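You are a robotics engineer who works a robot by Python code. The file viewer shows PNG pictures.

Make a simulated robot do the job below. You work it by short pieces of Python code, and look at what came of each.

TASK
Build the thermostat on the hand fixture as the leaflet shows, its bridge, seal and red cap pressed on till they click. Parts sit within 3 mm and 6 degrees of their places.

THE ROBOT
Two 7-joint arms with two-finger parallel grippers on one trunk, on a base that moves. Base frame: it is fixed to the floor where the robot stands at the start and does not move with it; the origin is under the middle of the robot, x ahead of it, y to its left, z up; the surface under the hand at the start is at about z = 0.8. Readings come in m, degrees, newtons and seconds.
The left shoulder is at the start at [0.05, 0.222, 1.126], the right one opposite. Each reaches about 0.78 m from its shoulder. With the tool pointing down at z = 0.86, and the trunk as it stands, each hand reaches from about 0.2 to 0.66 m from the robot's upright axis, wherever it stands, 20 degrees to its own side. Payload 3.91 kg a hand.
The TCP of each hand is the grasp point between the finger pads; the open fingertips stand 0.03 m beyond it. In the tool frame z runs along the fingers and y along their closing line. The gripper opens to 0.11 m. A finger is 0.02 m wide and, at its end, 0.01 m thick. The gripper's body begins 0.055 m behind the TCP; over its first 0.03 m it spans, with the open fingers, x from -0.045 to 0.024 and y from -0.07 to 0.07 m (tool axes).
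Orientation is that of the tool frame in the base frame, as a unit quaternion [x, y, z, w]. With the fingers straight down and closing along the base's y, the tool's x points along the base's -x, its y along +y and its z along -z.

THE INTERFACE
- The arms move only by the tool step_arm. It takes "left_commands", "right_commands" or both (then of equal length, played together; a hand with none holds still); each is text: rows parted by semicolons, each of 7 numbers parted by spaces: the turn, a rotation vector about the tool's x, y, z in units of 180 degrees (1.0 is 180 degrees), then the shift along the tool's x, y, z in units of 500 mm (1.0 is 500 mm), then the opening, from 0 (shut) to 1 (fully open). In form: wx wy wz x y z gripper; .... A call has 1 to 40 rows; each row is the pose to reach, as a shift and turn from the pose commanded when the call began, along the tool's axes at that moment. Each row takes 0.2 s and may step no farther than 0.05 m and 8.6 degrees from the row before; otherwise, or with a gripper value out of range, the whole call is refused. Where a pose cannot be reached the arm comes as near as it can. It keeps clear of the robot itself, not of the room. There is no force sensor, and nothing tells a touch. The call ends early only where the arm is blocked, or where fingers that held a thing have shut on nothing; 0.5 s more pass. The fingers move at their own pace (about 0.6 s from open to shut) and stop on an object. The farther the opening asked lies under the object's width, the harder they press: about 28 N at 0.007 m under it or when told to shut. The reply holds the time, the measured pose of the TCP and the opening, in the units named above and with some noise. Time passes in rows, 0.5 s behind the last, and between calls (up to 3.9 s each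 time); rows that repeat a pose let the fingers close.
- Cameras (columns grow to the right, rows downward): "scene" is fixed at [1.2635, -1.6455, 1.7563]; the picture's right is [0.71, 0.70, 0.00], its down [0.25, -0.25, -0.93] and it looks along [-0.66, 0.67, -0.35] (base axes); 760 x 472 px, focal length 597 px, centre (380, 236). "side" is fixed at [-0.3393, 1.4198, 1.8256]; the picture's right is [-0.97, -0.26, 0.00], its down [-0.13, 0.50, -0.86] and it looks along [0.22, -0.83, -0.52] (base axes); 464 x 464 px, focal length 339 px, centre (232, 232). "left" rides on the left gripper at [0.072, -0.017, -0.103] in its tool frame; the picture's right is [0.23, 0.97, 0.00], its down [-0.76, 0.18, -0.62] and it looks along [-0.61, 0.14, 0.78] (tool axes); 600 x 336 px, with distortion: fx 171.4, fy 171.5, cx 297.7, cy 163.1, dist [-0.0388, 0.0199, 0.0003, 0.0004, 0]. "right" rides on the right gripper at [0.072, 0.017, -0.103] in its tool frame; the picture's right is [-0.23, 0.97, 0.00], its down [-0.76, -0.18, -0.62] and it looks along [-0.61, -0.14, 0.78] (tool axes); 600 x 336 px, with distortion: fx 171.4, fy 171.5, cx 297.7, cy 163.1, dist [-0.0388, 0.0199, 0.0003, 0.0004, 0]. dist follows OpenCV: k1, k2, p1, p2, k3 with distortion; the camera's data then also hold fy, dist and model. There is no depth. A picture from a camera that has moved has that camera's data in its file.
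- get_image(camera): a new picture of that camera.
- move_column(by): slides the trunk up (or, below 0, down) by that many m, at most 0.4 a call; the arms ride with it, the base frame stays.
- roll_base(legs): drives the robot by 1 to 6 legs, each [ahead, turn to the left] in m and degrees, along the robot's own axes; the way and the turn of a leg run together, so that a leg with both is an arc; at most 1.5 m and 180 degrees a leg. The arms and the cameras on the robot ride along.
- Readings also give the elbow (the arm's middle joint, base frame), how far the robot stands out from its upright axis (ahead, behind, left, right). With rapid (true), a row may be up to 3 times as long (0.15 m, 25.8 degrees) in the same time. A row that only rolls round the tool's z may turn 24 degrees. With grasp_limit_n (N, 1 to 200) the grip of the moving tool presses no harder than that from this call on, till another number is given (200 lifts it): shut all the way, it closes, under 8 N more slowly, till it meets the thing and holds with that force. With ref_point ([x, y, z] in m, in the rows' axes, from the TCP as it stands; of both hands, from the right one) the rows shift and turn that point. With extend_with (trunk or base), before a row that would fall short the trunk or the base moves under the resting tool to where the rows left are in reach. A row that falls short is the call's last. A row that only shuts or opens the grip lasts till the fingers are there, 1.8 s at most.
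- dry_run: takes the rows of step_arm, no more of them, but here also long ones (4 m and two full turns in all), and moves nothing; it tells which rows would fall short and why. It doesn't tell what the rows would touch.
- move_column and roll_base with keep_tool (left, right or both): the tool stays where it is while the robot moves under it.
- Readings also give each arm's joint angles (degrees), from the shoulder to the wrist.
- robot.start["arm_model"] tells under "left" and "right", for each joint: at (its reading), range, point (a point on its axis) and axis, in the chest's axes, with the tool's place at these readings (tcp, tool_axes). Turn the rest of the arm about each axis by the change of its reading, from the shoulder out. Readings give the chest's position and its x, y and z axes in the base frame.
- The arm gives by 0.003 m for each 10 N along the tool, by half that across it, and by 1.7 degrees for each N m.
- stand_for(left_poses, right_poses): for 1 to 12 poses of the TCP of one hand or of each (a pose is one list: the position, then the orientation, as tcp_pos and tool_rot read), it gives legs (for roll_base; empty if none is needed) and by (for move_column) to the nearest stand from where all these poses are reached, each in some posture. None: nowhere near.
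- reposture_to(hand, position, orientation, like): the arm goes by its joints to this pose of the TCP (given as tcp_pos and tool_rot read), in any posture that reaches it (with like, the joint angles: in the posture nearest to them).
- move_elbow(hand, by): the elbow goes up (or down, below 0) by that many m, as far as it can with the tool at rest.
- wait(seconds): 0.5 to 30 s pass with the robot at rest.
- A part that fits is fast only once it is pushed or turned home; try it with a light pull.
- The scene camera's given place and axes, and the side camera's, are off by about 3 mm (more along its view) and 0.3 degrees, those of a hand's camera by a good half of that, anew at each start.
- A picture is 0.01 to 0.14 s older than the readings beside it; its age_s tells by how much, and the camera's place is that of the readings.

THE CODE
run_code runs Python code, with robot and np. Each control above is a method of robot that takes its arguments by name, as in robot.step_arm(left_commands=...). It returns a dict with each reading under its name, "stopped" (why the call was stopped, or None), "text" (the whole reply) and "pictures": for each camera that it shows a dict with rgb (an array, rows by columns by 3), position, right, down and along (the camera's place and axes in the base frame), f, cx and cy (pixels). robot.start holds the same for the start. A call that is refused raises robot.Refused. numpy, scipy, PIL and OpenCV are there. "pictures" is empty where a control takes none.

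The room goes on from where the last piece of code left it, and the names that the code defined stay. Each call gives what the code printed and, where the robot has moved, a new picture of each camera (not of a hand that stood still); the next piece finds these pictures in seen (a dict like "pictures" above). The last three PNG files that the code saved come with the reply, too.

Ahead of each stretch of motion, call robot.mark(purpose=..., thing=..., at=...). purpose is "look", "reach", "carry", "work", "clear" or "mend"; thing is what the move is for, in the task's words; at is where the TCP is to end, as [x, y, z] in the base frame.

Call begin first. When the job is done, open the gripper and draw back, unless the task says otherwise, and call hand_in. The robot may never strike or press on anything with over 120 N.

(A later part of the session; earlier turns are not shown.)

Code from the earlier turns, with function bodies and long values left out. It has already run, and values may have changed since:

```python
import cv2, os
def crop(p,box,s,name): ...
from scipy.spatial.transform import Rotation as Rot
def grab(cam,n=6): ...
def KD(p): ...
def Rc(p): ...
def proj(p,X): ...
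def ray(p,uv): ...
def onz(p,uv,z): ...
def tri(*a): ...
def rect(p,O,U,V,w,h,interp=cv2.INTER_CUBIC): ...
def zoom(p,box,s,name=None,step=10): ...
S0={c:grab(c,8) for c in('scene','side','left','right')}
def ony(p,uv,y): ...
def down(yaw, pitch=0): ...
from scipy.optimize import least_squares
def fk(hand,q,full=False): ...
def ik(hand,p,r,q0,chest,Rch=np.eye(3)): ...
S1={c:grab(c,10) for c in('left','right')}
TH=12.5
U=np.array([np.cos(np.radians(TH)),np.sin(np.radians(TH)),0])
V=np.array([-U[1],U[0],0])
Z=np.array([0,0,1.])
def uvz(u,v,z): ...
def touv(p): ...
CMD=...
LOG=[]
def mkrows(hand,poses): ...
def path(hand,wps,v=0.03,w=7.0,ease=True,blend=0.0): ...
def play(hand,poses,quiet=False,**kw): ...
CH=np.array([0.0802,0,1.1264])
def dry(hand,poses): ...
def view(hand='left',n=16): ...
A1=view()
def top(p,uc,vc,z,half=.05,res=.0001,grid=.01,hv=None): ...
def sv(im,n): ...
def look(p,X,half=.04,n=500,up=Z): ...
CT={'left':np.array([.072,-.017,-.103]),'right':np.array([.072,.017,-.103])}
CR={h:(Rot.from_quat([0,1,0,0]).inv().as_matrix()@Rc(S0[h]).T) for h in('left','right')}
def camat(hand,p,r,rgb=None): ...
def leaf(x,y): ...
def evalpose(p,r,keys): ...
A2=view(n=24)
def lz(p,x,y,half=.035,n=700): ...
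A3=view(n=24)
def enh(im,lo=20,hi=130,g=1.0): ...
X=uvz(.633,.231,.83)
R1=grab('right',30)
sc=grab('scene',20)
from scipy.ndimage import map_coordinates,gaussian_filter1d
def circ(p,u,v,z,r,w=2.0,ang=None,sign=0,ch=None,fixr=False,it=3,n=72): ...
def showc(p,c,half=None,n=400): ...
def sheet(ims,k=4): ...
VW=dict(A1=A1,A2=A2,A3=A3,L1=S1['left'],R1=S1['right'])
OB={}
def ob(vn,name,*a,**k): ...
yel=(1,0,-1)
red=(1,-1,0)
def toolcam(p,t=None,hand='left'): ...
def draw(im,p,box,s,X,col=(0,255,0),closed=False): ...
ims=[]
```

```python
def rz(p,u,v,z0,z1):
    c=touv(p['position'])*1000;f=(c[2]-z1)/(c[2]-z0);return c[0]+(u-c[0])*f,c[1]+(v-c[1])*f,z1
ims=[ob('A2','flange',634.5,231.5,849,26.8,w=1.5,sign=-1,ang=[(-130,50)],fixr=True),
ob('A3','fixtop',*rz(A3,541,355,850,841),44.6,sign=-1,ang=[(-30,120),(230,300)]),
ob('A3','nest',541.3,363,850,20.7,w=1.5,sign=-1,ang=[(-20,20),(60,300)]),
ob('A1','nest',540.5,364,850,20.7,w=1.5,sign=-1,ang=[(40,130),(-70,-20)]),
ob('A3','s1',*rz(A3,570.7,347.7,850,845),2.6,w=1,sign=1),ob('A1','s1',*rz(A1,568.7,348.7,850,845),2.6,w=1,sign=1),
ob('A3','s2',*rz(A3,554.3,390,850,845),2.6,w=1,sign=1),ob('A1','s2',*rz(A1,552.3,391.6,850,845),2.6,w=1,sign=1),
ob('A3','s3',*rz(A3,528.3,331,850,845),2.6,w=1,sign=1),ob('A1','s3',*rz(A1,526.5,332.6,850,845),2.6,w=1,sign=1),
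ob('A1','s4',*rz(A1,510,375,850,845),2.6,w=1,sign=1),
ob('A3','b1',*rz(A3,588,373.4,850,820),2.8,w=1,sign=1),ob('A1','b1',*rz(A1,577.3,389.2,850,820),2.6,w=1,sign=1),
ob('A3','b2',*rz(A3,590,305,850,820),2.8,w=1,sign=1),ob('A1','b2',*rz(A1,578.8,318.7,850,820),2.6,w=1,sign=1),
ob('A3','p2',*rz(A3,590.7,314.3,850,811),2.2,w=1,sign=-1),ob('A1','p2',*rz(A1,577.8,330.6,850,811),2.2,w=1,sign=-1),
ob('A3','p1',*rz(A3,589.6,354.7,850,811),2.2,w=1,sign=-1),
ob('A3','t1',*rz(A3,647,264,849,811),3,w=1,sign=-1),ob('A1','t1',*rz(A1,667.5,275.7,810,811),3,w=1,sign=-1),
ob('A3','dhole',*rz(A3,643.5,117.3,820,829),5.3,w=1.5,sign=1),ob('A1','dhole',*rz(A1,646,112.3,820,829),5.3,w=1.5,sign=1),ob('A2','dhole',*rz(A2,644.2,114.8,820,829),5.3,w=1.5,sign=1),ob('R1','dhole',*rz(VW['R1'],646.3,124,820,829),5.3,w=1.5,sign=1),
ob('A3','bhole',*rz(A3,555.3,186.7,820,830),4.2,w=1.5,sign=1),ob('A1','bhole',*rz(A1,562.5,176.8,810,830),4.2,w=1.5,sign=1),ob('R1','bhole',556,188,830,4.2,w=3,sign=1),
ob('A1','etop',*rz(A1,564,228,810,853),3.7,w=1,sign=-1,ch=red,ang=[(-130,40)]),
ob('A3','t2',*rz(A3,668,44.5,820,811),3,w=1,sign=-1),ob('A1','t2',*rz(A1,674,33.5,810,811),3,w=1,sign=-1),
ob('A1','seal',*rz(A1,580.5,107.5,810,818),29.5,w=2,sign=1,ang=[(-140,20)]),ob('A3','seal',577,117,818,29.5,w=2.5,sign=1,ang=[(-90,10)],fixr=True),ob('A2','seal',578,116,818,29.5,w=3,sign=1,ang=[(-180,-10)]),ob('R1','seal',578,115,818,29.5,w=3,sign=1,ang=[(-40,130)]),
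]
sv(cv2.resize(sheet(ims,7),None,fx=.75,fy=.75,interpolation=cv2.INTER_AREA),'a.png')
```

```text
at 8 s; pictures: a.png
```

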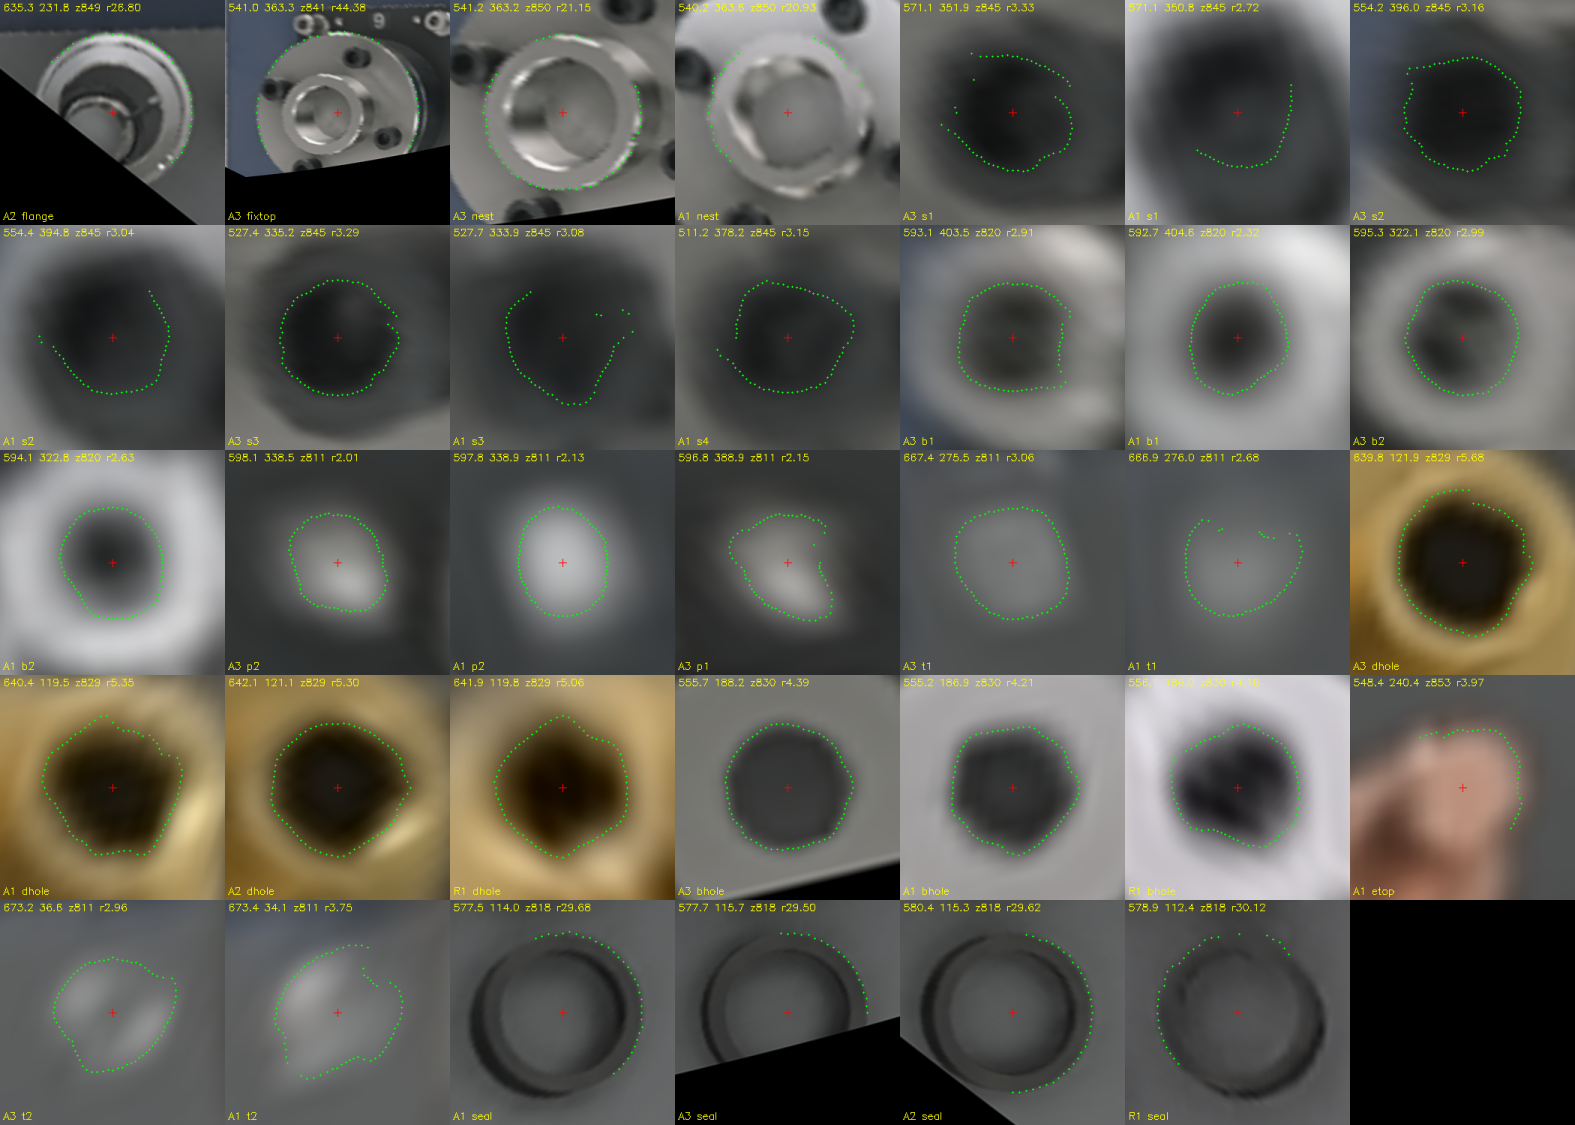

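```python
VW['L1']['read']={'left_tcp_pos':[0.313,0.3625,1.1219],'left_tool_rot':[0.0,1.0,-0.002,0.001],'left_joint angles':[38.03,117.25,-7.6,127.22,127.79,-101.08,30.03]}
AX=dict(fixtop='fix',nest='fix',disc='disc0',dhole='disc0')
SIG=dict(s1=.6,s2=.6,s3=.6,s4=.6,t2=.5,t1=.4,cap=.4,p1=.4,p2=.4,b1=.4,b2=.4,etop=.4)
NORAD=set('s1 s2 s3 s4 t1 t2 p1 p2 b1 b2 etop dhole bhole cap'.split())
for k,p in VW.items(): p.setdefault('pos0',p['position'].copy());p.setdefault('R0',Rc(p))
MOUNT=[CT['left'].copy(),CR['left'].copy()]
def BA(verbose=True,skip=()):
    obs={k:c for k,c in OB.items() if k not in skip}
    vs=sorted({k[0] for k in obs});ns=sorted({k[1] for k in obs});ax=sorted({AX.get(n,n) for n in ns})
    first={n:[c for k,c in obs.items() if k[1]==n][0] for n in ns}
    x0=np.r_[np.zeros(12),np.zeros(6*len(vs)),np.ravel([[[first[n]['u'],first[n]['v']] for n in ns if AX.get(n,n)==a][0] for a in ax]),np.ravel([[first[n]['z'],first[n]['r']] for n in ns])]
    i1=12+6*len(vs);i2=i1+2*len(ax)
    fks={v:fk('left',VW[v]['read']['left_joint angles']) for v in vs if v[0]!='R'}
    tip0=proj(camat('left',np.zeros(3),Rot.identity()),[0,0,.03])+[.6,-.2]
    def unpack(x):
        mt=CT['left']+x[:3]/1000;mr=Rot.from_rotvec(np.radians(x[3:6])).as_matrix()@CR['left']
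        cams={};res=[x[:3]/1.0,x[3:6]/.25,x[6:12]/1.0];tools={}
        c0=dict(S0['left'],position=mt,right=mr[:,0],down=mr[:,1],along=mr[:,2]);res.append((proj(c0,[0,0,.03])-tip0)/.6)
        for i,v in enumerate(vs):
            d=x[12+6*i:18+6*i];p=VW[v];dR=Rot.from_rotvec(np.radians(d[3:]))
            if v[0]=='R':
                pos=p['pos0']+d[:3]/1000;M=dR.as_matrix()@p['R0'].T;res+=[d[:3]/1.7,d[3:]/.2]
            else:
                fp,fr=fks[v];tp=fp+CH+(x[6:9]+fr.apply(x[9:12])+d[:3])/1000;tr=dR*fr;tools[v]=(tp,tr)
                res+=[d[:3]/.5,d[3:]/.08,(tp-p['read']['left_tcp_pos'])*1000/.6,np.degrees((tr*Rot.from_quat(p['read']['left_tool_rot']).inv()).as_rotvec())/.09]
                pos=tp+tr.apply(mt);M=tr.as_matrix()@mr
            cams[v]=dict(p,position=pos,right=M[:,0],down=M[:,1],along=M[:,2])
        lm={n:np.r_[x[i1+2*ax.index(AX.get(n,n)):][:2],x[i2+2*j:i2+2*j+2]] for j,n in enumerate(ns)}
        res.append((x[i2:]-x0[i2:])/5)
        return cams,lm,res,tools,mt,mr
    def circres(cam,l,c,n,v):
        X=uvz(*l[:3])/1000;e=proj(cam,X)-c['px'];s=SIG.get(n,.25)*(1.5 if v[0] in'RL' else 1)
        h=cam['position'][2]*1000-l[2];er=(l[3]/h-c['rh'])*h
        return np.r_[e/s,er/(5 if(n in NORAD or v[0] in'RL') else .25)],e
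    def f(x):
        cams,lm,res,*_=unpack(x)
        for (v,n),c in obs.items(): res.append(circres(cams[v],lm[n],c,n,v)[0])
        return np.concatenate(res)
    for (v,n),c in obs.items(): c.setdefault('rh',c['r']/(VW[v]['position'][2]*1000-c['z']))
    s=least_squares(f,x0,loss='soft_l1',f_scale=2)
    cams,lm,res,tools,mt,mr=unpack(s.x);sd_=np.sqrt(np.diag(np.linalg.inv(s.jac.T@s.jac)))
    MOUNT[:]=[mt,mr]
    for v in vs:
        for k in('position','right','down','along'): VW[v][k]=cams[v][k]
        if v in tools: VW[v]['tool']=tools[v]
    global LM,FKO;LM=lm;FKO=s.x[6:12]
    if verbose:
        print('cost',round(s.cost,1),len(s.fun),'mount',s.x[:6].round(2),sd_[:6].round(2),'fk',s.x[6:12].round(2))
        for i,v in enumerate(vs): print(v,s.x[12+6*i:18+6*i].round(2),('tool-cmd',(touv(tools[v][0]-VW[v]['cmd'][0])*1000).round(2),np.degrees(touv((tools[v][1]*VW[v]['cmd'][1].inv()).as_rotvec())).round(2)) if 'cmd' in VW[v] and v in tools else '')
        for j,n in enumerate(ns): print(n,lm[n].round(2),'sz',sd_[i2+2*j].round(1),{v:circres(cams[v],lm[n],c,n,v)[1].round(1).tolist() for (v,m),c in obs.items() if m==n})
BA()
```

```text
cost 17.3 244 mount [ 0.69 -0.94 -1.37 -0.   -0.23 -0.21] [0.58 0.54 0.75 0.14 0.15 0.15] fk [-0.51  0.3  -0.32  0.58  0.08  0.18]
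A1 [0.08 0.34 0.05 0.05 0.   0.07] ('tool-cmd', array([-0.23,  0.37, -1.82]), array([-0.06,  0.11, -0.2 ]))
A2 [-0.13 -0.07 -0.19  0.03  0.03  0.04] ('tool-cmd', array([0.27, 0.94, 0.03]), array([ 0.14, -0.04,  0.12]))
A3 [-0.11 -0.49 -0.13 -0.01  0.    0.03] ('tool-cmd', array([-0.01,  0.72,  0.77]), array([0.26, 0.08, 0.12]))
L1 [ 0.03  0.28  0.2  -0.05 -0.03 -0.03] 
R1 [ 0.39  0.34 -0.42 -0.02 -0.04  0.03] 
b1 [594.94 407.82 815.87   2.75] sz 1.6 {'A3': [0.1, 0.1], 'A1': [-0.1, -0.1]}
b2 [597.53 324.69 814.96   2.92] sz 1.6 {'A3': [0.0, -0.0], 'A1': [-0.1, 0.1]}
bhole [557.3  186.81 828.2    4.32] sz 1.1 {'A3': [0.0, -0.0], 'A1': [-0.0, 0.0], 'R1': [-0.0, 0.1]}
cap [653.88  64.51 821.76   6.9 ] sz 2.1 {'A3': [-0.1, -0.2], 'A1': [0.2, 0.2], 'A2': [-0.1, 0.1]}
dhole [642.37 120.15 828.63   5.43] sz 1.1 {'A3': [-0.2, -0.2], 'A1': [-0.1, -0.2], 'A2': [0.1, 0.1], 'R1': [0.1, -0.1]}
disc [642.37 120.15 819.6   16.6 ] sz 1.2 {'A3': [0.1, -0.0], 'A1': [0.0, 0.2], 'A2': [0.1, 0.0], 'R1': [0.2, 0.1]}
etop [549.4  241.32 853.     3.96] sz 5.0 {'A1': [-0.0, 0.0]}
fixtop [541.54 365.62 837.83  45.37] sz 1.1 {'A1': [0.2, 0.1], 'A3': [-0.0, 0.1]}
flange [635.13 230.94 847.02  27.14] sz 1.1 {'A3': [0.0, 0.1], 'A1': [0.2, 0.0], 'A2': [-0.1, 0.0], 'R1': [-0.2, -0.1], 'L1': [0.1, 0.3]}
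nest [541.54 365.62 846.81  21.48] sz 1.0 {'A3': [0.0, -0.1], 'A1': [-0.2, 0.1]}
p1 [597.96 388.94 811.     2.16] sz 5.0 {'A3': [-0.0, 0.0]}
p2 [600.18 340.68 807.42   2.08] sz 1.7 {'A3': [0.1, 0.1], 'A1': [-0.1, -0.1]}
s1 [572.11 352.25 844.14   3.14] sz 1.6 {'A3': [-0.0, -0.1], 'A1': [0.0, 0.2]}
s2 [554.84 396.14 844.59   3.13] sz 1.5 {'A3': [-0.0, -0.1], 'A1': [0.0, 0.1]}
s3 [528.2  334.73 844.77   3.23] sz 1.4 {'A3': [0.0, 0.0], 'A1': [-0.0, -0.0]}
s4 [511.32 378.89 845.     3.14] sz 5.0 {'A1': [0.0, 0.0]}
seal [580.17 113.18 816.11  29.89] sz 1.2 {'A1': [-0.1, -0.1], 'A3': [-0.1, 0.2], 'A2': [-0.0, -0.2], 'R1': [0.0, 0.0]}
t1 [672.21 276.99 806.24   2.98] sz 2.1 {'A3': [0.1, 0.0], 'A1': [-0.1, -0.0]}
t2 [676.85  34.03 810.34   3.24] sz 3.3 {'A3': [0.0, -0.0], 'A1': [-0.0, 0.0]}
at 8 s; pictures: none, as the robot has not moved
```

```python
def toolest(rd):
    fp,fr=fk('left',rd['left_joint angles']);tp=fp+CH+(FKO[:3]+fr.apply(FKO[3:]))/1000
    mr=Rot.from_quat(rd['left_tool_rot'])
    return .65*tp+.35*np.array(rd['left_tcp_pos']),Rot.from_rotvec(.4*(mr*fr.inv()).as_rotvec())*fr
def view(name=None,n=24):
    p=grab('left',n);p['cmd']=list(CMD['left']);p['read']=LOG[-1]['r'];p['pos0']=p['position'].copy();p['R0']=Rc(p)
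    tp,tr=toolest(p['read']);M=tr.as_matrix()@MOUNT[1]
    p.update(position=tp+tr.apply(MOUNT[0]),right=M[:,0],down=M[:,1],along=M[:,2],tool=(tp,tr))
    print('tool uvz',(touv(tp)*1000).round(2),'tilt',np.degrees(touv((tr*CMD['left'][1].inv()).as_rotvec())).round(2),'given cam in tool',(tr.inv().apply(p['pos0']-tp)*1000).round(1))
    if name: VW[name]=p
    return p
def mm(u,v,z): return uvz(u,v,z)/1000
def go(wps,v=.03,w=7,blend=0,**kw):
    W=[(mm(*a[:3]),None if a[3] is None else (a[3] if isinstance(a[3],Rot) else down(TH+a[3])),a[4]) for a in wps]
    return play('left',path('left',W,v=v,w=w,blend=blend),**kw)
robot.mark(purpose='reach',thing='frame',at=list(mm(635,230.5,867)))
r=go([(635,230.4,885,15,.62),(635,230.4,867,21,.62)],v=.012)
A4=view('A4',40)
zoom(A4,(230,80,380,190),8,'a.png',10)
sv(np.hstack([top(A4,.635,.231,.847,.035,.0001),enh(top(A4,.635,.231,.847,.035,.0001),25,110)]),'b.png')
```

```text
t 9.4 cmd uvz [0.635  0.2304 0.867 ] err mm [ 0.7  1.2 -1.6] fk err [ 0.1  0.9 -1.5] rot err [-0.25  0.04 -0.04] gap 0.0692 q [-61.1, 138.5, 24.7, 82.1, 124.7, -52.8, 49.4] chest [0.0806, -0.0002, 1.1265]  
tool uvz [634.65 231.61 865.16] tilt [-0.21  0.15  0.06] given cam in tool [  73.   -17.5 -103.7]
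at 9 s; pictures: scene, left, side, a.png, b.png
```

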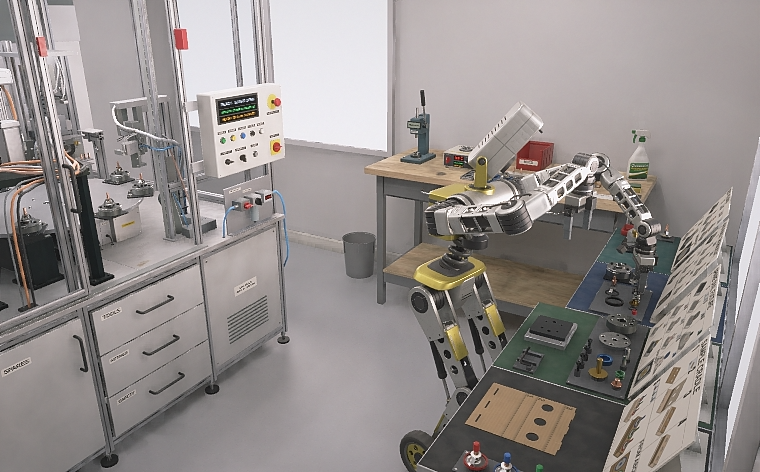

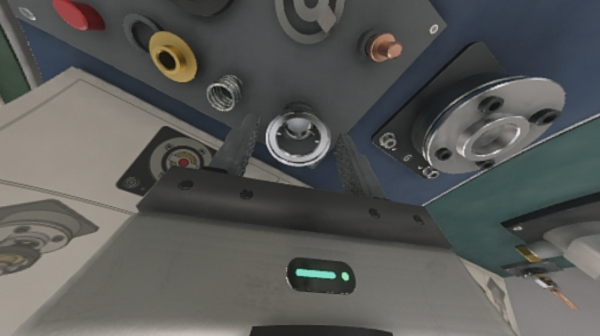

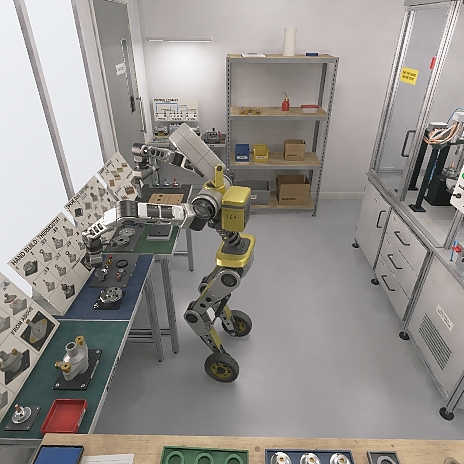

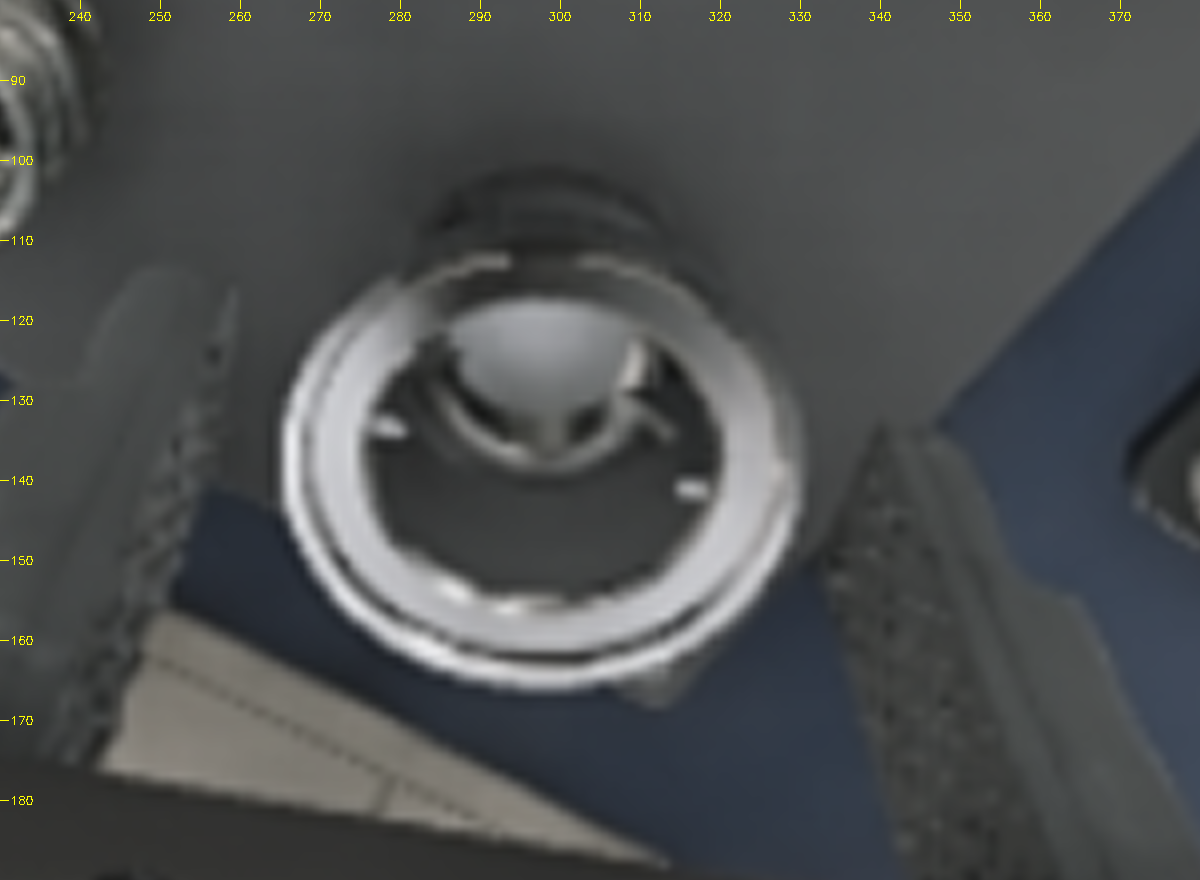

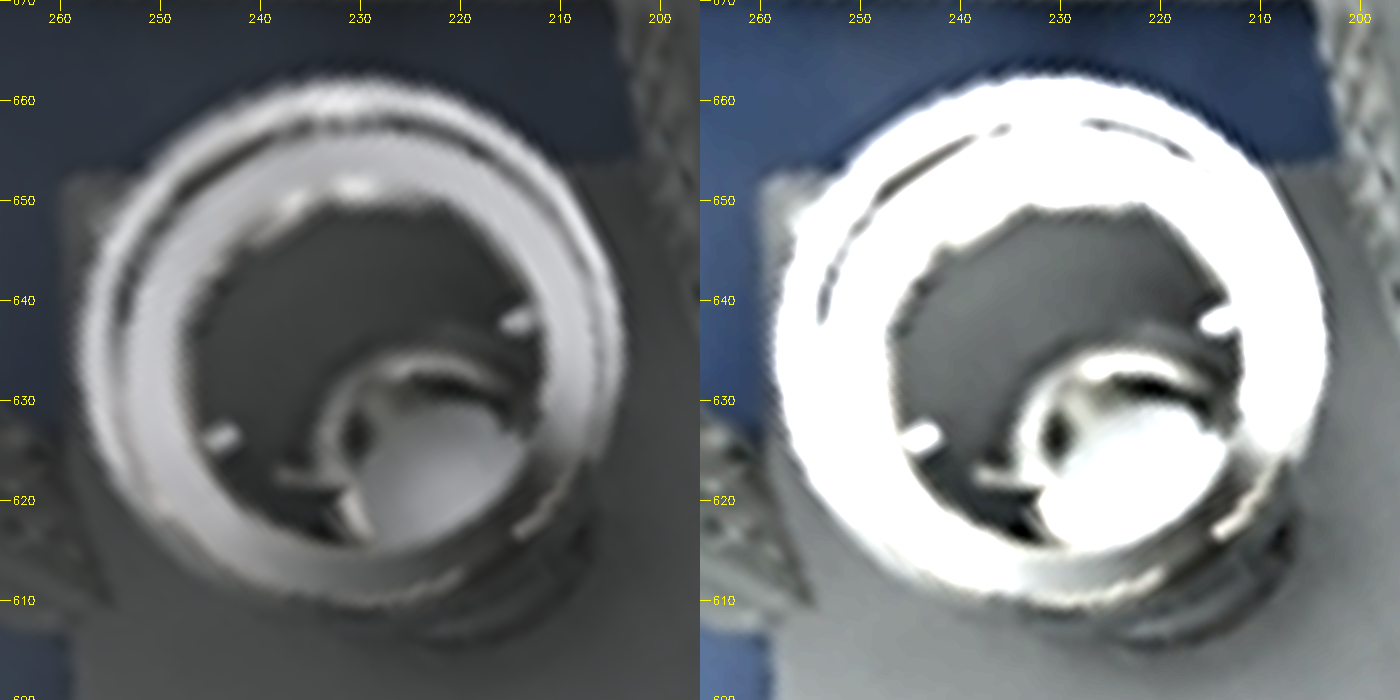

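```python
SPEC=dict(disc=dict(sign=-1,ch=yel),dhole=dict(sign=1,w=1.5),bhole=dict(sign=1,w=1.5),b1=dict(sign=1,w=1),b2=dict(sign=1,w=1),p1=dict(sign=-1,w=1),p2=dict(sign=-1,w=1),t1=dict(sign=-1,w=1),t2=dict(sign=-1,w=1),
 s1=dict(sign=1,w=1),s2=dict(sign=1,w=1),s3=dict(sign=1,w=1),s4=dict(sign=1,w=1),flange=dict(sign=-1,w=1.2),fixtop=dict(sign=-1,w=1.5),nest=dict(sign=-1,w=1.2),cap=dict(sign=-1,ch=(1,0,0)),seal=dict(sign=1),etop=dict(sign=-1,ch=red,w=1))
def auto(vn,name,far=None,**k):
    l=LM[name];kw=dict(SPEC.get(name,{}));kw.update(k)
    if far:
        c=touv(VW[vn]['position'])*1000;a=np.degrees(np.arctan2(l[1]-c[1],l[0]-c[0]));kw['ang']=[(a-far,a+far)] if far>0 else [(a+180+far,a+180-far)]
    return ob(vn,name,*l,**kw)
ims=[auto('A4','flange',120),auto('A4','disc',-150),auto('A4','dhole'),auto('A4','b1'),auto('A4','b2'),auto('A4','p2'),auto('A4','p1'),auto('A4','fixtop',100),auto('A4','nest',100),auto('A4','s1'),auto('A4','s3'),auto('A4','s4'),auto('A4','etop',80),auto('A4','cap'),auto('A4','t2')]
def svs(ims,n='a.png',k=7): sv(cv2.resize(sheet(ims,min(k,len(ims))),None,fx=.75,fy=.75,interpolation=cv2.INTER_AREA),n)
svs(ims)
BA()
for a in (((A4,(278.5,133.2)),(A3,(280.6,120.7)),(A2,(304.4,34.9))),((A4,(316.5,141.1)),(A3,(312.1,116.1)))):
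    X,e=tri(*a);print(touv(X)*1000-[*LM['flange'][:2],0],e)
X=mm(635,231,830)
sv(np.hstack([look(A4,mm(541.5,365.6,840),.05,600),look(A4,mm(549,241,835),.03,600)]),'b.png')
sv(np.hstack([look(A4,mm(640,165,825),.025,500),look(A4,mm(642,120,820),.025,500),look(A4,mm(654,64,815),.02,500)]),'c.png')
```

```text
cost 28.8 301 mount [ 0.71 -0.81 -1.53  0.02 -0.2  -0.22] [0.53 0.49 0.71 0.13 0.13 0.14] fk [-0.31  0.59 -0.25  0.51 -0.21  0.18]
A1 [-0.08  0.36 -0.09  0.05  0.    0.06] ('tool-cmd', array([-0.06,  0.39, -1.89]), array([-0.06,  0.11, -0.2 ]))
A2 [-0.08 -0.1  -0.23  0.03  0.02  0.04] ('tool-cmd', array([0.37, 0.91, 0.09]), array([ 0.14, -0.04,  0.12]))
A3 [-0.27 -0.49 -0.25  0.    0.01  0.01] ('tool-cmd', array([0.16, 0.71, 0.72]), array([0.27, 0.08, 0.11]))
A4 [ 0.46  0.07  0.36 -0.03 -0.05 -0.04] ('tool-cmd', array([-0.03,  1.17, -1.54]), array([-0.23,  0.14,  0.08]))
L1 [-0.07  0.29  0.17 -0.05 -0.03 -0.03] 
R1 [ 0.42  0.44 -0.46 -0.02 -0.04  0.02] 
b1 [595.28 408.59 814.76   2.87] sz 1.3 {'A3': [-0.3, 0.0], 'A1': [0.1, -0.2], 'A4': [0.3, 0.2]}
b2 [597.69 324.86 814.65   2.95] sz 1.2 {'A3': [-0.0, -0.0], 'A1': [-0.0, 0.0], 'A4': [0.1, 0.0]}
bhole [557.35 186.88 828.27   4.32] sz 1.0 {'A3': [0.0, -0.0], 'A1': [-0.0, 0.0], 'R1': [-0.0, 0.1]}
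cap [653.97  64.14 821.43   6.95] sz 2.0 {'A3': [-0.2, -0.3], 'A1': [0.1, 0.1], 'A2': [-0.1, 0.1], 'A4': [-0.0, 0.2]}
dhole [642.41 120.28 828.61   5.47] sz 1.0 {'A3': [-0.0, -0.2], 'A1': [0.0, -0.3], 'A2': [0.2, 0.1], 'R1': [0.1, -0.1], 'A4': [-0.2, -0.1]}
disc [642.41 120.28 819.86  16.6 ] sz 1.1 {'A3': [0.1, 0.1], 'A1': [-0.0, 0.2], 'A2': [0.1, 0.1], 'R1': [0.3, 0.1], 'A4': [0.1, 0.0]}
etop [549.71 241.2  852.38   3.79] sz 1.0 {'A1': [-0.0, 0.0], 'A4': [0.0, -0.0]}
fixtop [541.59 365.6  838.12  45.13] sz 0.9 {'A1': [0.1, 0.1], 'A3': [0.1, 0.0], 'A4': [-0.2, 0.0]}
flange [635.24 231.01 846.96  27.15] sz 0.9 {'A3': [-0.0, 0.1], 'A1': [0.2, 0.0], 'A2': [-0.1, 0.0], 'R1': [-0.2, -0.1], 'L1': [0.1, 0.4], 'A4': [0.0, -0.0]}
nest [541.59 365.6  846.96  21.4 ] sz 0.9 {'A3': [0.1, -0.2], 'A1': [-0.2, 0.1], 'A4': [-0.0, -0.0]}
p1 [599.04 392.37 807.31   2.13] sz 2.4 {'A3': [-0.1, 0.3], 'A4': [0.2, -0.2]}
p2 [600.63 341.1  806.47   2.1 ] sz 1.3 {'A3': [-0.2, 0.2], 'A1': [0.0, -0.1], 'A4': [0.3, -0.0]}
s1 [572.51 352.48 844.38   3.35] sz 1.2 {'A3': [-0.0, 0.3], 'A1': [0.1, 0.5], 'A4': [0.2, -0.8]}
s2 [554.92 396.25 844.61   3.13] sz 1.4 {'A3': [-0.0, -0.1], 'A1': [0.0, 0.2]}
s3 [528.27 334.97 844.56   3.24] sz 1.1 {'A3': [-0.1, 0.1], 'A1': [0.1, -0.0], 'A4': [0.1, -0.0]}
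s4 [511.13 378.85 844.71   3.17] sz 1.1 {'A1': [-0.1, -0.3], 'A4': [-0.0, 0.2]}
seal [580.19 113.24 816.2   29.89] sz 1.1 {'A1': [-0.1, -0.1], 'A3': [-0.0, 0.2], 'A2': [-0.0, -0.2], 'R1': [0.0, 0.0]}
t1 [672.29 277.06 806.19   2.98] sz 2.1 {'A3': [0.1, 0.0], 'A1': [-0.1, -0.0]}
t2 [676.59  34.29 810.46   3.17] sz 3.3 {'A3': [0.1, -0.2], 'A1': [-0.0, -0.1], 'A4': [-0.1, 0.1]}
[  6.0576 -15.6475 841.5575] [array([-0. ,  0.2]), array([-0.1, -0.2]), array([0.1, 0. ])]
[ -6.4959  15.2776 841.972 ] [array([ 0., -0.]), array([-0.,  0.])]
at 9 s; pictures: a.png, b.png, c.png
```

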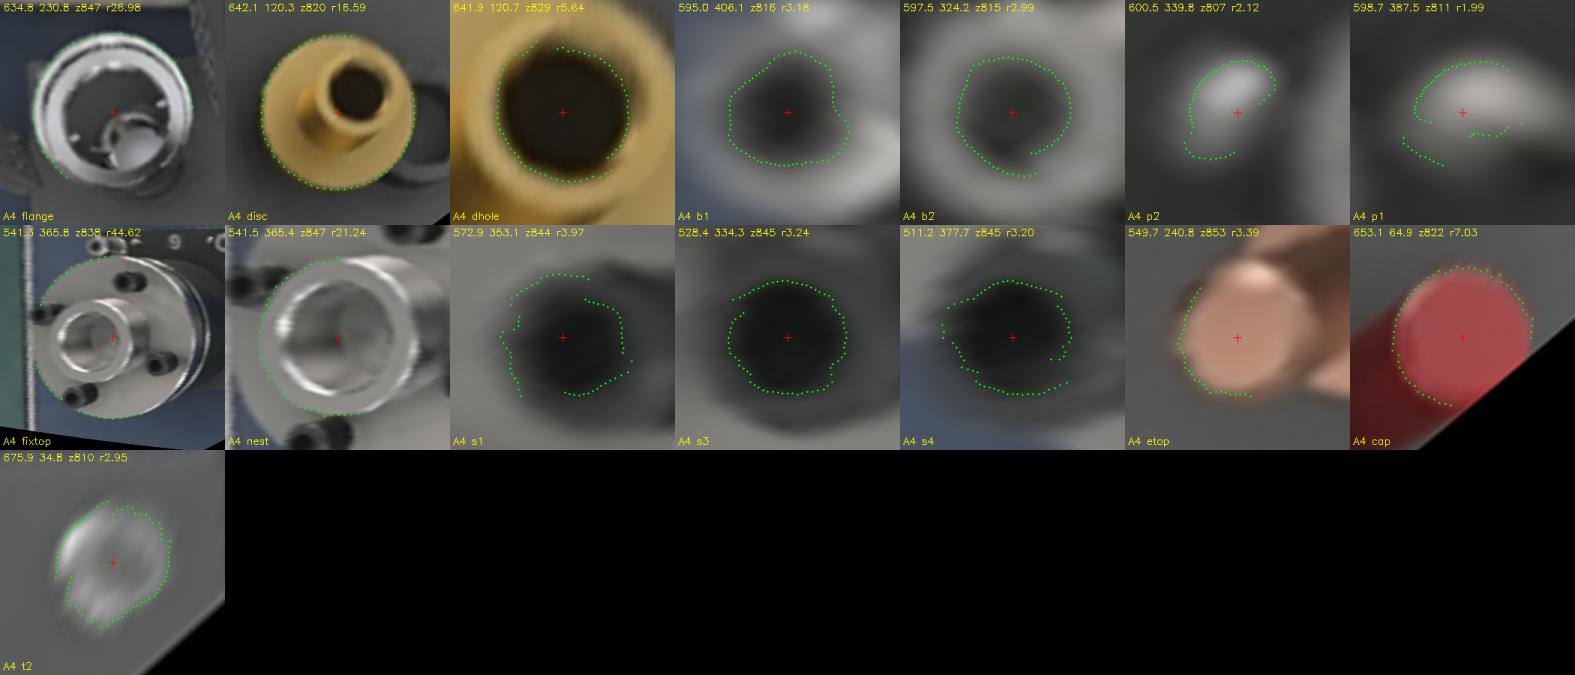

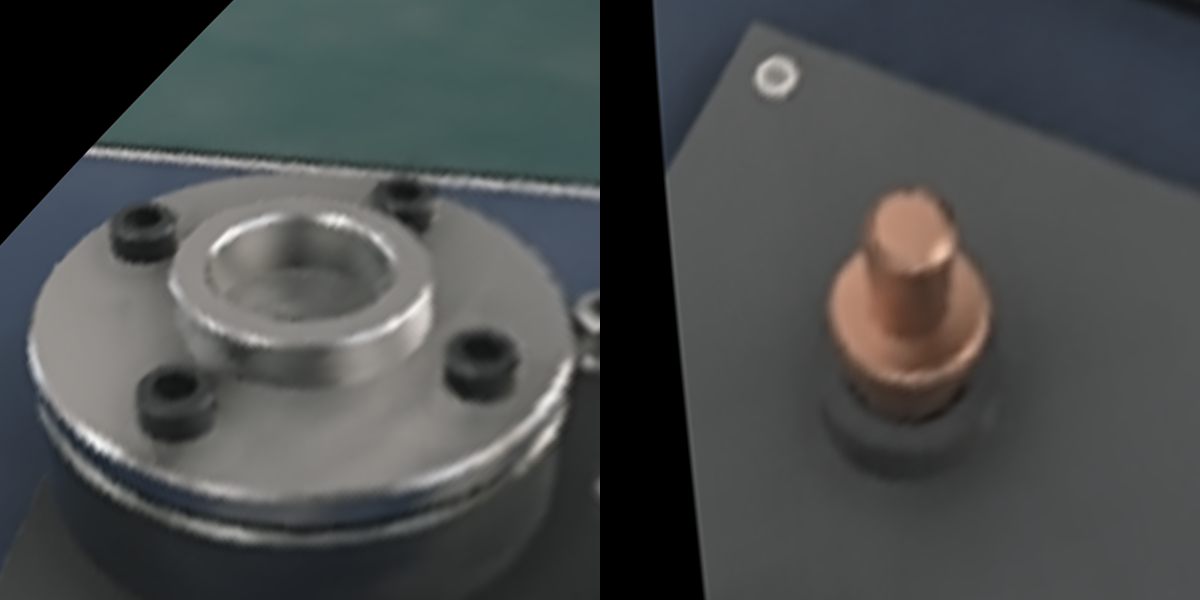

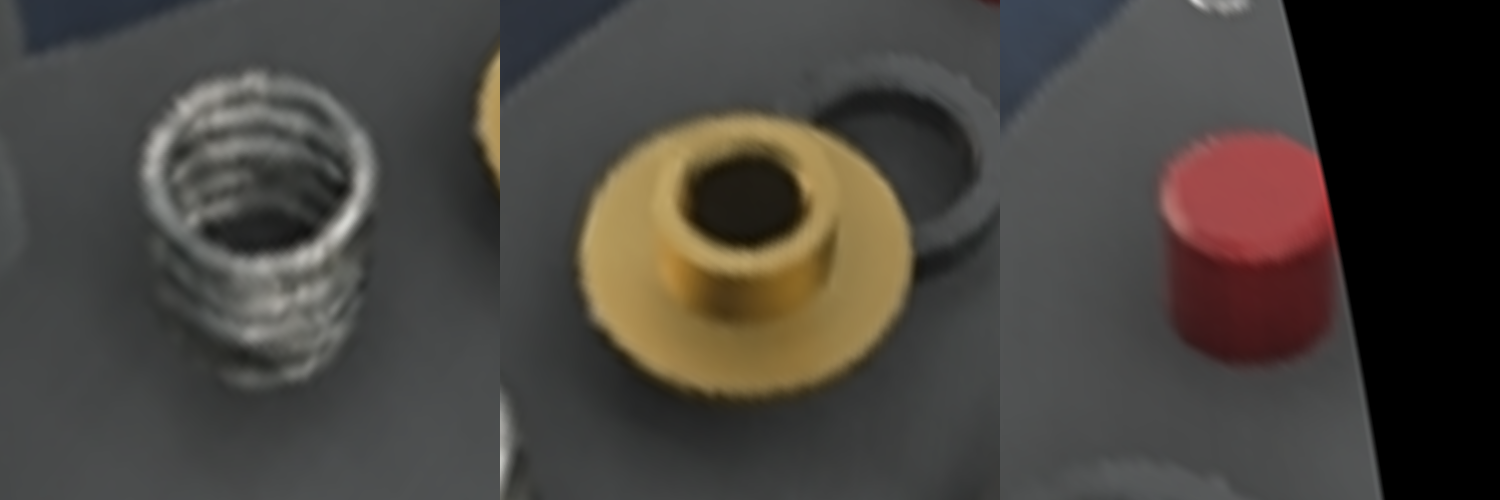

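```python
for k in(('A4','p1'),('A4','p2'),('A4','s1')): OB.pop(k)
BA(False)
def grip(g,n=1,**kw):
    c=CMD['left'];return play('left',[(c[0],c[1],g)]*n,**kw)
r=grip(0,grasp_limit_n=18)
A5=view('A5',16)
def intool(p,c): return p['tool'][1].inv().apply(mm(c['u'],c['v'],c['z'])-p['tool'][0])*1000
c=circ(A5,635.2,231,847,27.1,w=1.5,sign=-1,ang=[(-30,75),(140,160),(-130,-115)]);print({k:c[k] for k in 'uvr'},intool(A5,c))
if .048<r['left_finger_gap']<.057:
    robot.mark(purpose='carry',thing='frame',at=list(mm(541.6,365.6,897)))
    r=go([(635,230.4,905,21,0),(610,266,925,15,0),(541.6,365,925,-1,0),(541.6,365,915,-1,0)],v=.022,blend=.7)
    A6=view('A6',30)
    zoom(A6,(230,60,380,190),7,'a.png',10)
```

```text
t 10.3 cmd uvz [0.635  0.2304 0.867 ] err mm [-0.2  1.5 -0.5] fk err [0.5 0.1 0.2] rot err [-0.25  0.04 -0.04] gap 0.0533 q [-60.9, 138.5, 24.8, 82.2, 124.6, -52.9, 49.4] chest [0.0807, -0.0003, 1.1265]  
tool uvz [634.89 231.18 866.65] tilt [-0.22  0.08 -0.04] given cam in tool [  72.8  -17.7 -103.5]
{'u': np.float64(635.4027957599282), 'v': np.float64(231.0894457153386), 'r': np.float64(26.989679683960947)} [-0.4967 -0.205  19.6516]
t 13.0 cmd uvz [0.5416 0.365  0.915 ] err mm [-0.8  2.2 -0.9] fk err [-0.3  1.1 -1. ] rot err [ 0.    0.   -0.14] gap 0.0536 q [-20.3, 109.8, -0.2, 99.9, 106.0, -66.5, 21.4] chest [0.0806, -0.0002, 1.1266]  
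tool uvz [540.65 366.75 913.75] tilt [ 0.01  0.03 -0.17] given cam in tool [  73.3  -17.9 -104.1]
at 13 s; pictures: scene, left, side, a.png
```

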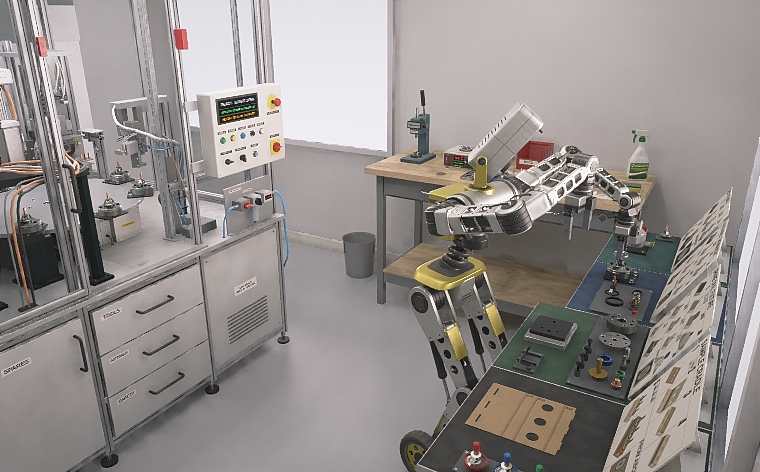

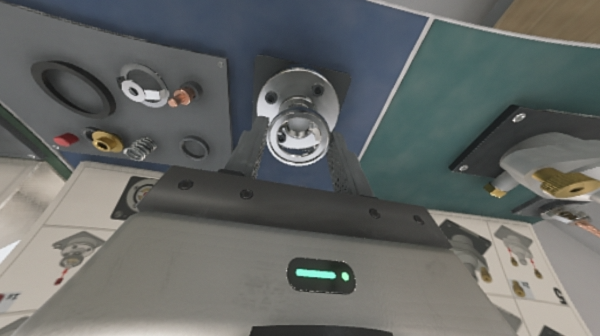

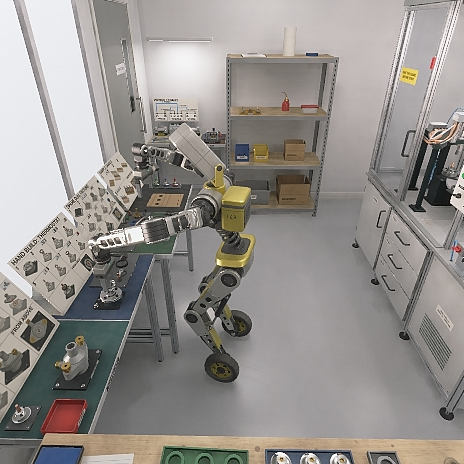

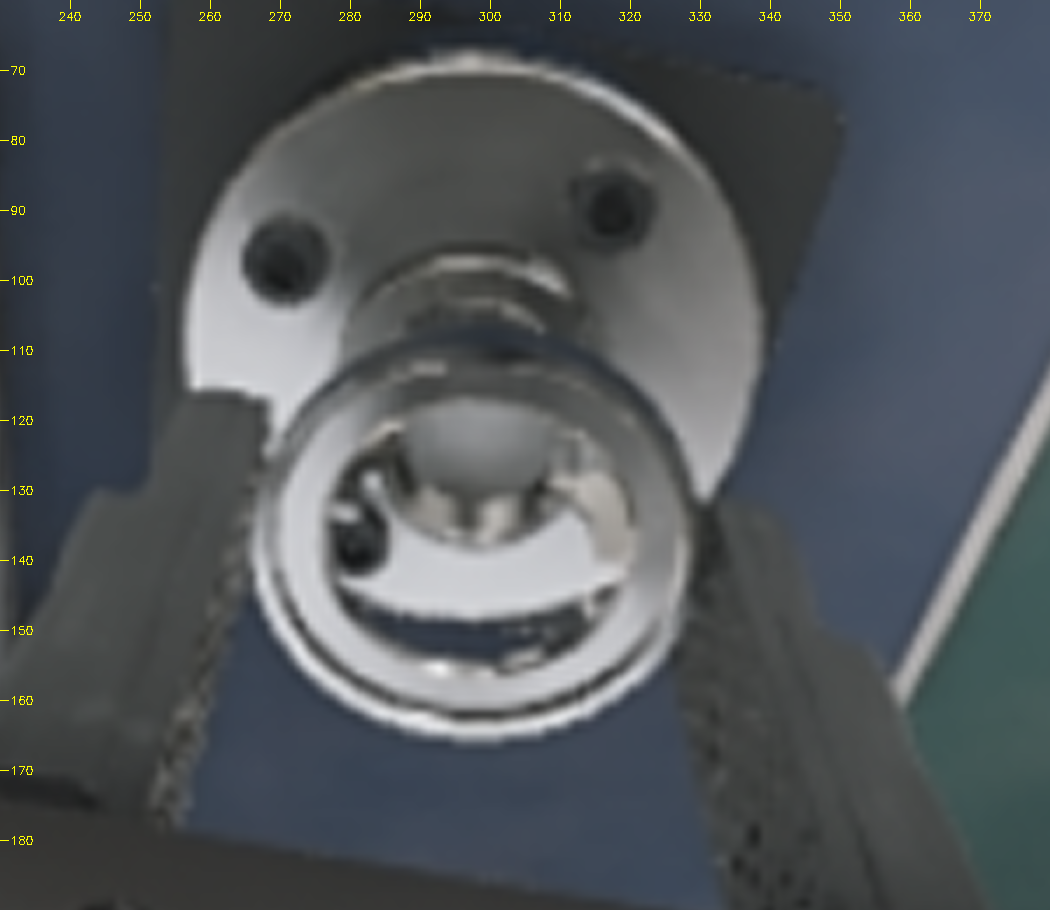

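```python
ims=[auto('A6','fixtop',ang=[(85,255),(-25,20)]),auto('A6','s3'),auto('A6','s4'),auto('A6','bhole'),auto('A6','etop',80),auto('A6','disc',-120),auto('A6','dhole'),auto('A6','seal',80),auto('A6','cap'),auto('A6','t1')]
svs(ims,k=5)
BA()
print(touv(A6['tool'][0])*1000)
def tview(p,z,half=35,n=600,x=0,y=0):
    c=dict(p,position=MOUNT[0],right=MOUNT[1][:,0],down=MOUNT[1][:,1],along=MOUNT[1][:,2]);s=2*half/n/1000
    im=rect(c,np.array([x-half,y+half,z])/1000,(0,-s,0),(s,0,0),n,n)
    for t in range(-30,31,10):
        k=int(round(n/2+t/1000/s));cv2.line(im,(k,0),(k,8),(255,255,0));cv2.line(im,(0,k),(8,k),(255,255,0))
    cv2.drawMarker(im,(n//2,n//2),(255,0,0),0,12,1)
    return im
sv(np.hstack([tview(A5,20),tview(A6,20)]),'b.png')
sv(np.hstack([look(A6,mm(635,231,810),.025,500),look(A6,mm(557,187,815),.03,500),look(A6,mm(549.7,241,830),.03,500)]),'c.png')
```

```text
cost 30.9 334 mount [ 0.79 -0.75 -1.47  0.03 -0.23 -0.17] [0.52 0.48 0.7  0.12 0.12 0.11] fk [-0.3   0.67 -0.2   0.5  -0.18  0.15]
A1 [-0.07  0.38 -0.15  0.06  0.01  0.07] ('tool-cmd', array([-0.01,  0.51, -1.86]), array([-0.05,  0.12, -0.19]))
A2 [-0.08 -0.13 -0.26  0.03  0.03  0.05] ('tool-cmd', array([0.41, 0.97, 0.14]), array([ 0.14, -0.04,  0.12]))
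A3 [-0.27 -0.51 -0.3  -0.    0.01  0.02] ('tool-cmd', array([0.19, 0.79, 0.76]), array([0.26, 0.08, 0.12]))
A4 [ 0.52  0.02  0.31 -0.03 -0.05 -0.04] ('tool-cmd', array([ 0.05,  1.22, -1.51]), array([-0.23,  0.14,  0.08]))
A6 [-0.04  0.11  0.23 -0.01 -0.03 -0.  ] ('tool-cmd', array([-0.99,  1.74, -1.12]), array([ 0.  ,  0.01, -0.2 ]))
L1 [-0.09  0.27  0.13 -0.04 -0.03 -0.03] 
R1 [ 0.39  0.39 -0.4  -0.02 -0.04  0.01] 
b1 [595.46 408.73 814.63   2.87] sz 1.3 {'A3': [-0.3, 0.1], 'A1': [0.1, -0.2], 'A4': [0.3, 0.2]}
b2 [597.82 324.95 814.55   2.95] sz 1.2 {'A3': [-0.1, 0.0], 'A1': [-0.0, 0.0], 'A4': [0.1, -0.0]}
bhole [557.37 186.95 828.19   4.32] sz 0.9 {'A3': [0.0, 0.0], 'A1': [0.0, 0.0], 'R1': [-0.0, 0.1], 'A6': [-0.0, -0.1]}
cap [654.24  63.67 820.88   6.97] sz 1.5 {'A3': [-0.2, -0.3], 'A1': [0.1, 0.0], 'A2': [-0.0, 0.1], 'A4': [0.0, 0.2], 'A6': [-0.2, -0.1]}
dhole [642.46 120.21 828.61   5.49] sz 1.0 {'A3': [-0.1, -0.1], 'A1': [-0.0, -0.2], 'A2': [0.1, 0.1], 'R1': [0.1, -0.1], 'A4': [-0.3, -0.1], 'A6': [0.1, -0.2]}
disc [642.46 120.21 819.57  16.65] sz 1.0 {'A3': [0.2, 0.0], 'A1': [0.1, 0.2], 'A2': [0.1, 0.0], 'R1': [0.2, 0.1], 'A4': [0.3, -0.0], 'A6': [-0.1, 0.4]}
etop [549.87 241.18 852.68   3.67] sz 0.8 {'A1': [-0.2, 0.2], 'A4': [0.0, 0.1], 'A6': [0.1, -0.3]}
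fixtop [541.7  365.75 837.99  45.2 ] sz 0.9 {'A1': [0.2, 0.1], 'A3': [0.1, 0.1], 'A4': [-0.2, -0.1], 'A6': [0.0, 0.1]}
flange [635.32 231.05 846.89  27.15] sz 0.9 {'A3': [-0.0, 0.1], 'A1': [0.2, 0.0], 'A2': [-0.2, 0.0], 'R1': [-0.2, -0.1], 'L1': [0.2, 0.3], 'A4': [0.0, -0.0]}
nest [541.7  365.75 846.84  21.42] sz 0.8 {'A3': [0.0, -0.2], 'A1': [-0.2, 0.1], 'A4': [0.0, -0.1]}
p1 [598.15 389.04 811.     2.16] sz 5.0 {'A3': [0.0, -0.0]}
p2 [600.34 340.84 807.34   2.08] sz 1.6 {'A3': [0.1, 0.1], 'A1': [-0.1, -0.1]}
s1 [572.27 352.44 844.08   3.15] sz 1.5 {'A3': [-0.0, -0.1], 'A1': [0.0, 0.2]}
s2 [555.03 396.38 844.51   3.13] sz 1.4 {'A3': [-0.0, -0.1], 'A1': [0.0, 0.1]}
s3 [528.38 335.16 844.41   3.25] sz 0.9 {'A3': [-0.1, 0.2], 'A1': [0.1, 0.0], 'A4': [0.2, -0.0], 'A6': [-0.1, -0.1]}
s4 [511.18 379.14 844.42   3.2 ] sz 1.0 {'A1': [-0.0, -0.4], 'A4': [-0.0, 0.1], 'A6': [-0.0, 0.2]}
seal [580.16 113.25 816.16  29.88] sz 1.0 {'A1': [-0.1, -0.1], 'A3': [-0.1, 0.2], 'A2': [-0.1, -0.2], 'R1': [0.0, -0.0], 'A6': [0.0, 0.0]}
t1 [673.08 277.38 805.03   3.12] sz 1.4 {'A3': [0.0, 0.1], 'A1': [0.1, -0.1], 'A6': [-0.2, 0.0]}
t2 [676.6   34.17 810.38   3.17] sz 3.3 {'A3': [0.1, -0.2], 'A1': [-0.0, -0.1], 'A4': [-0.1, 0.1]}
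[540.607  366.7407 913.877 ]
at 13 s; pictures: a.png, b.png, c.png
```

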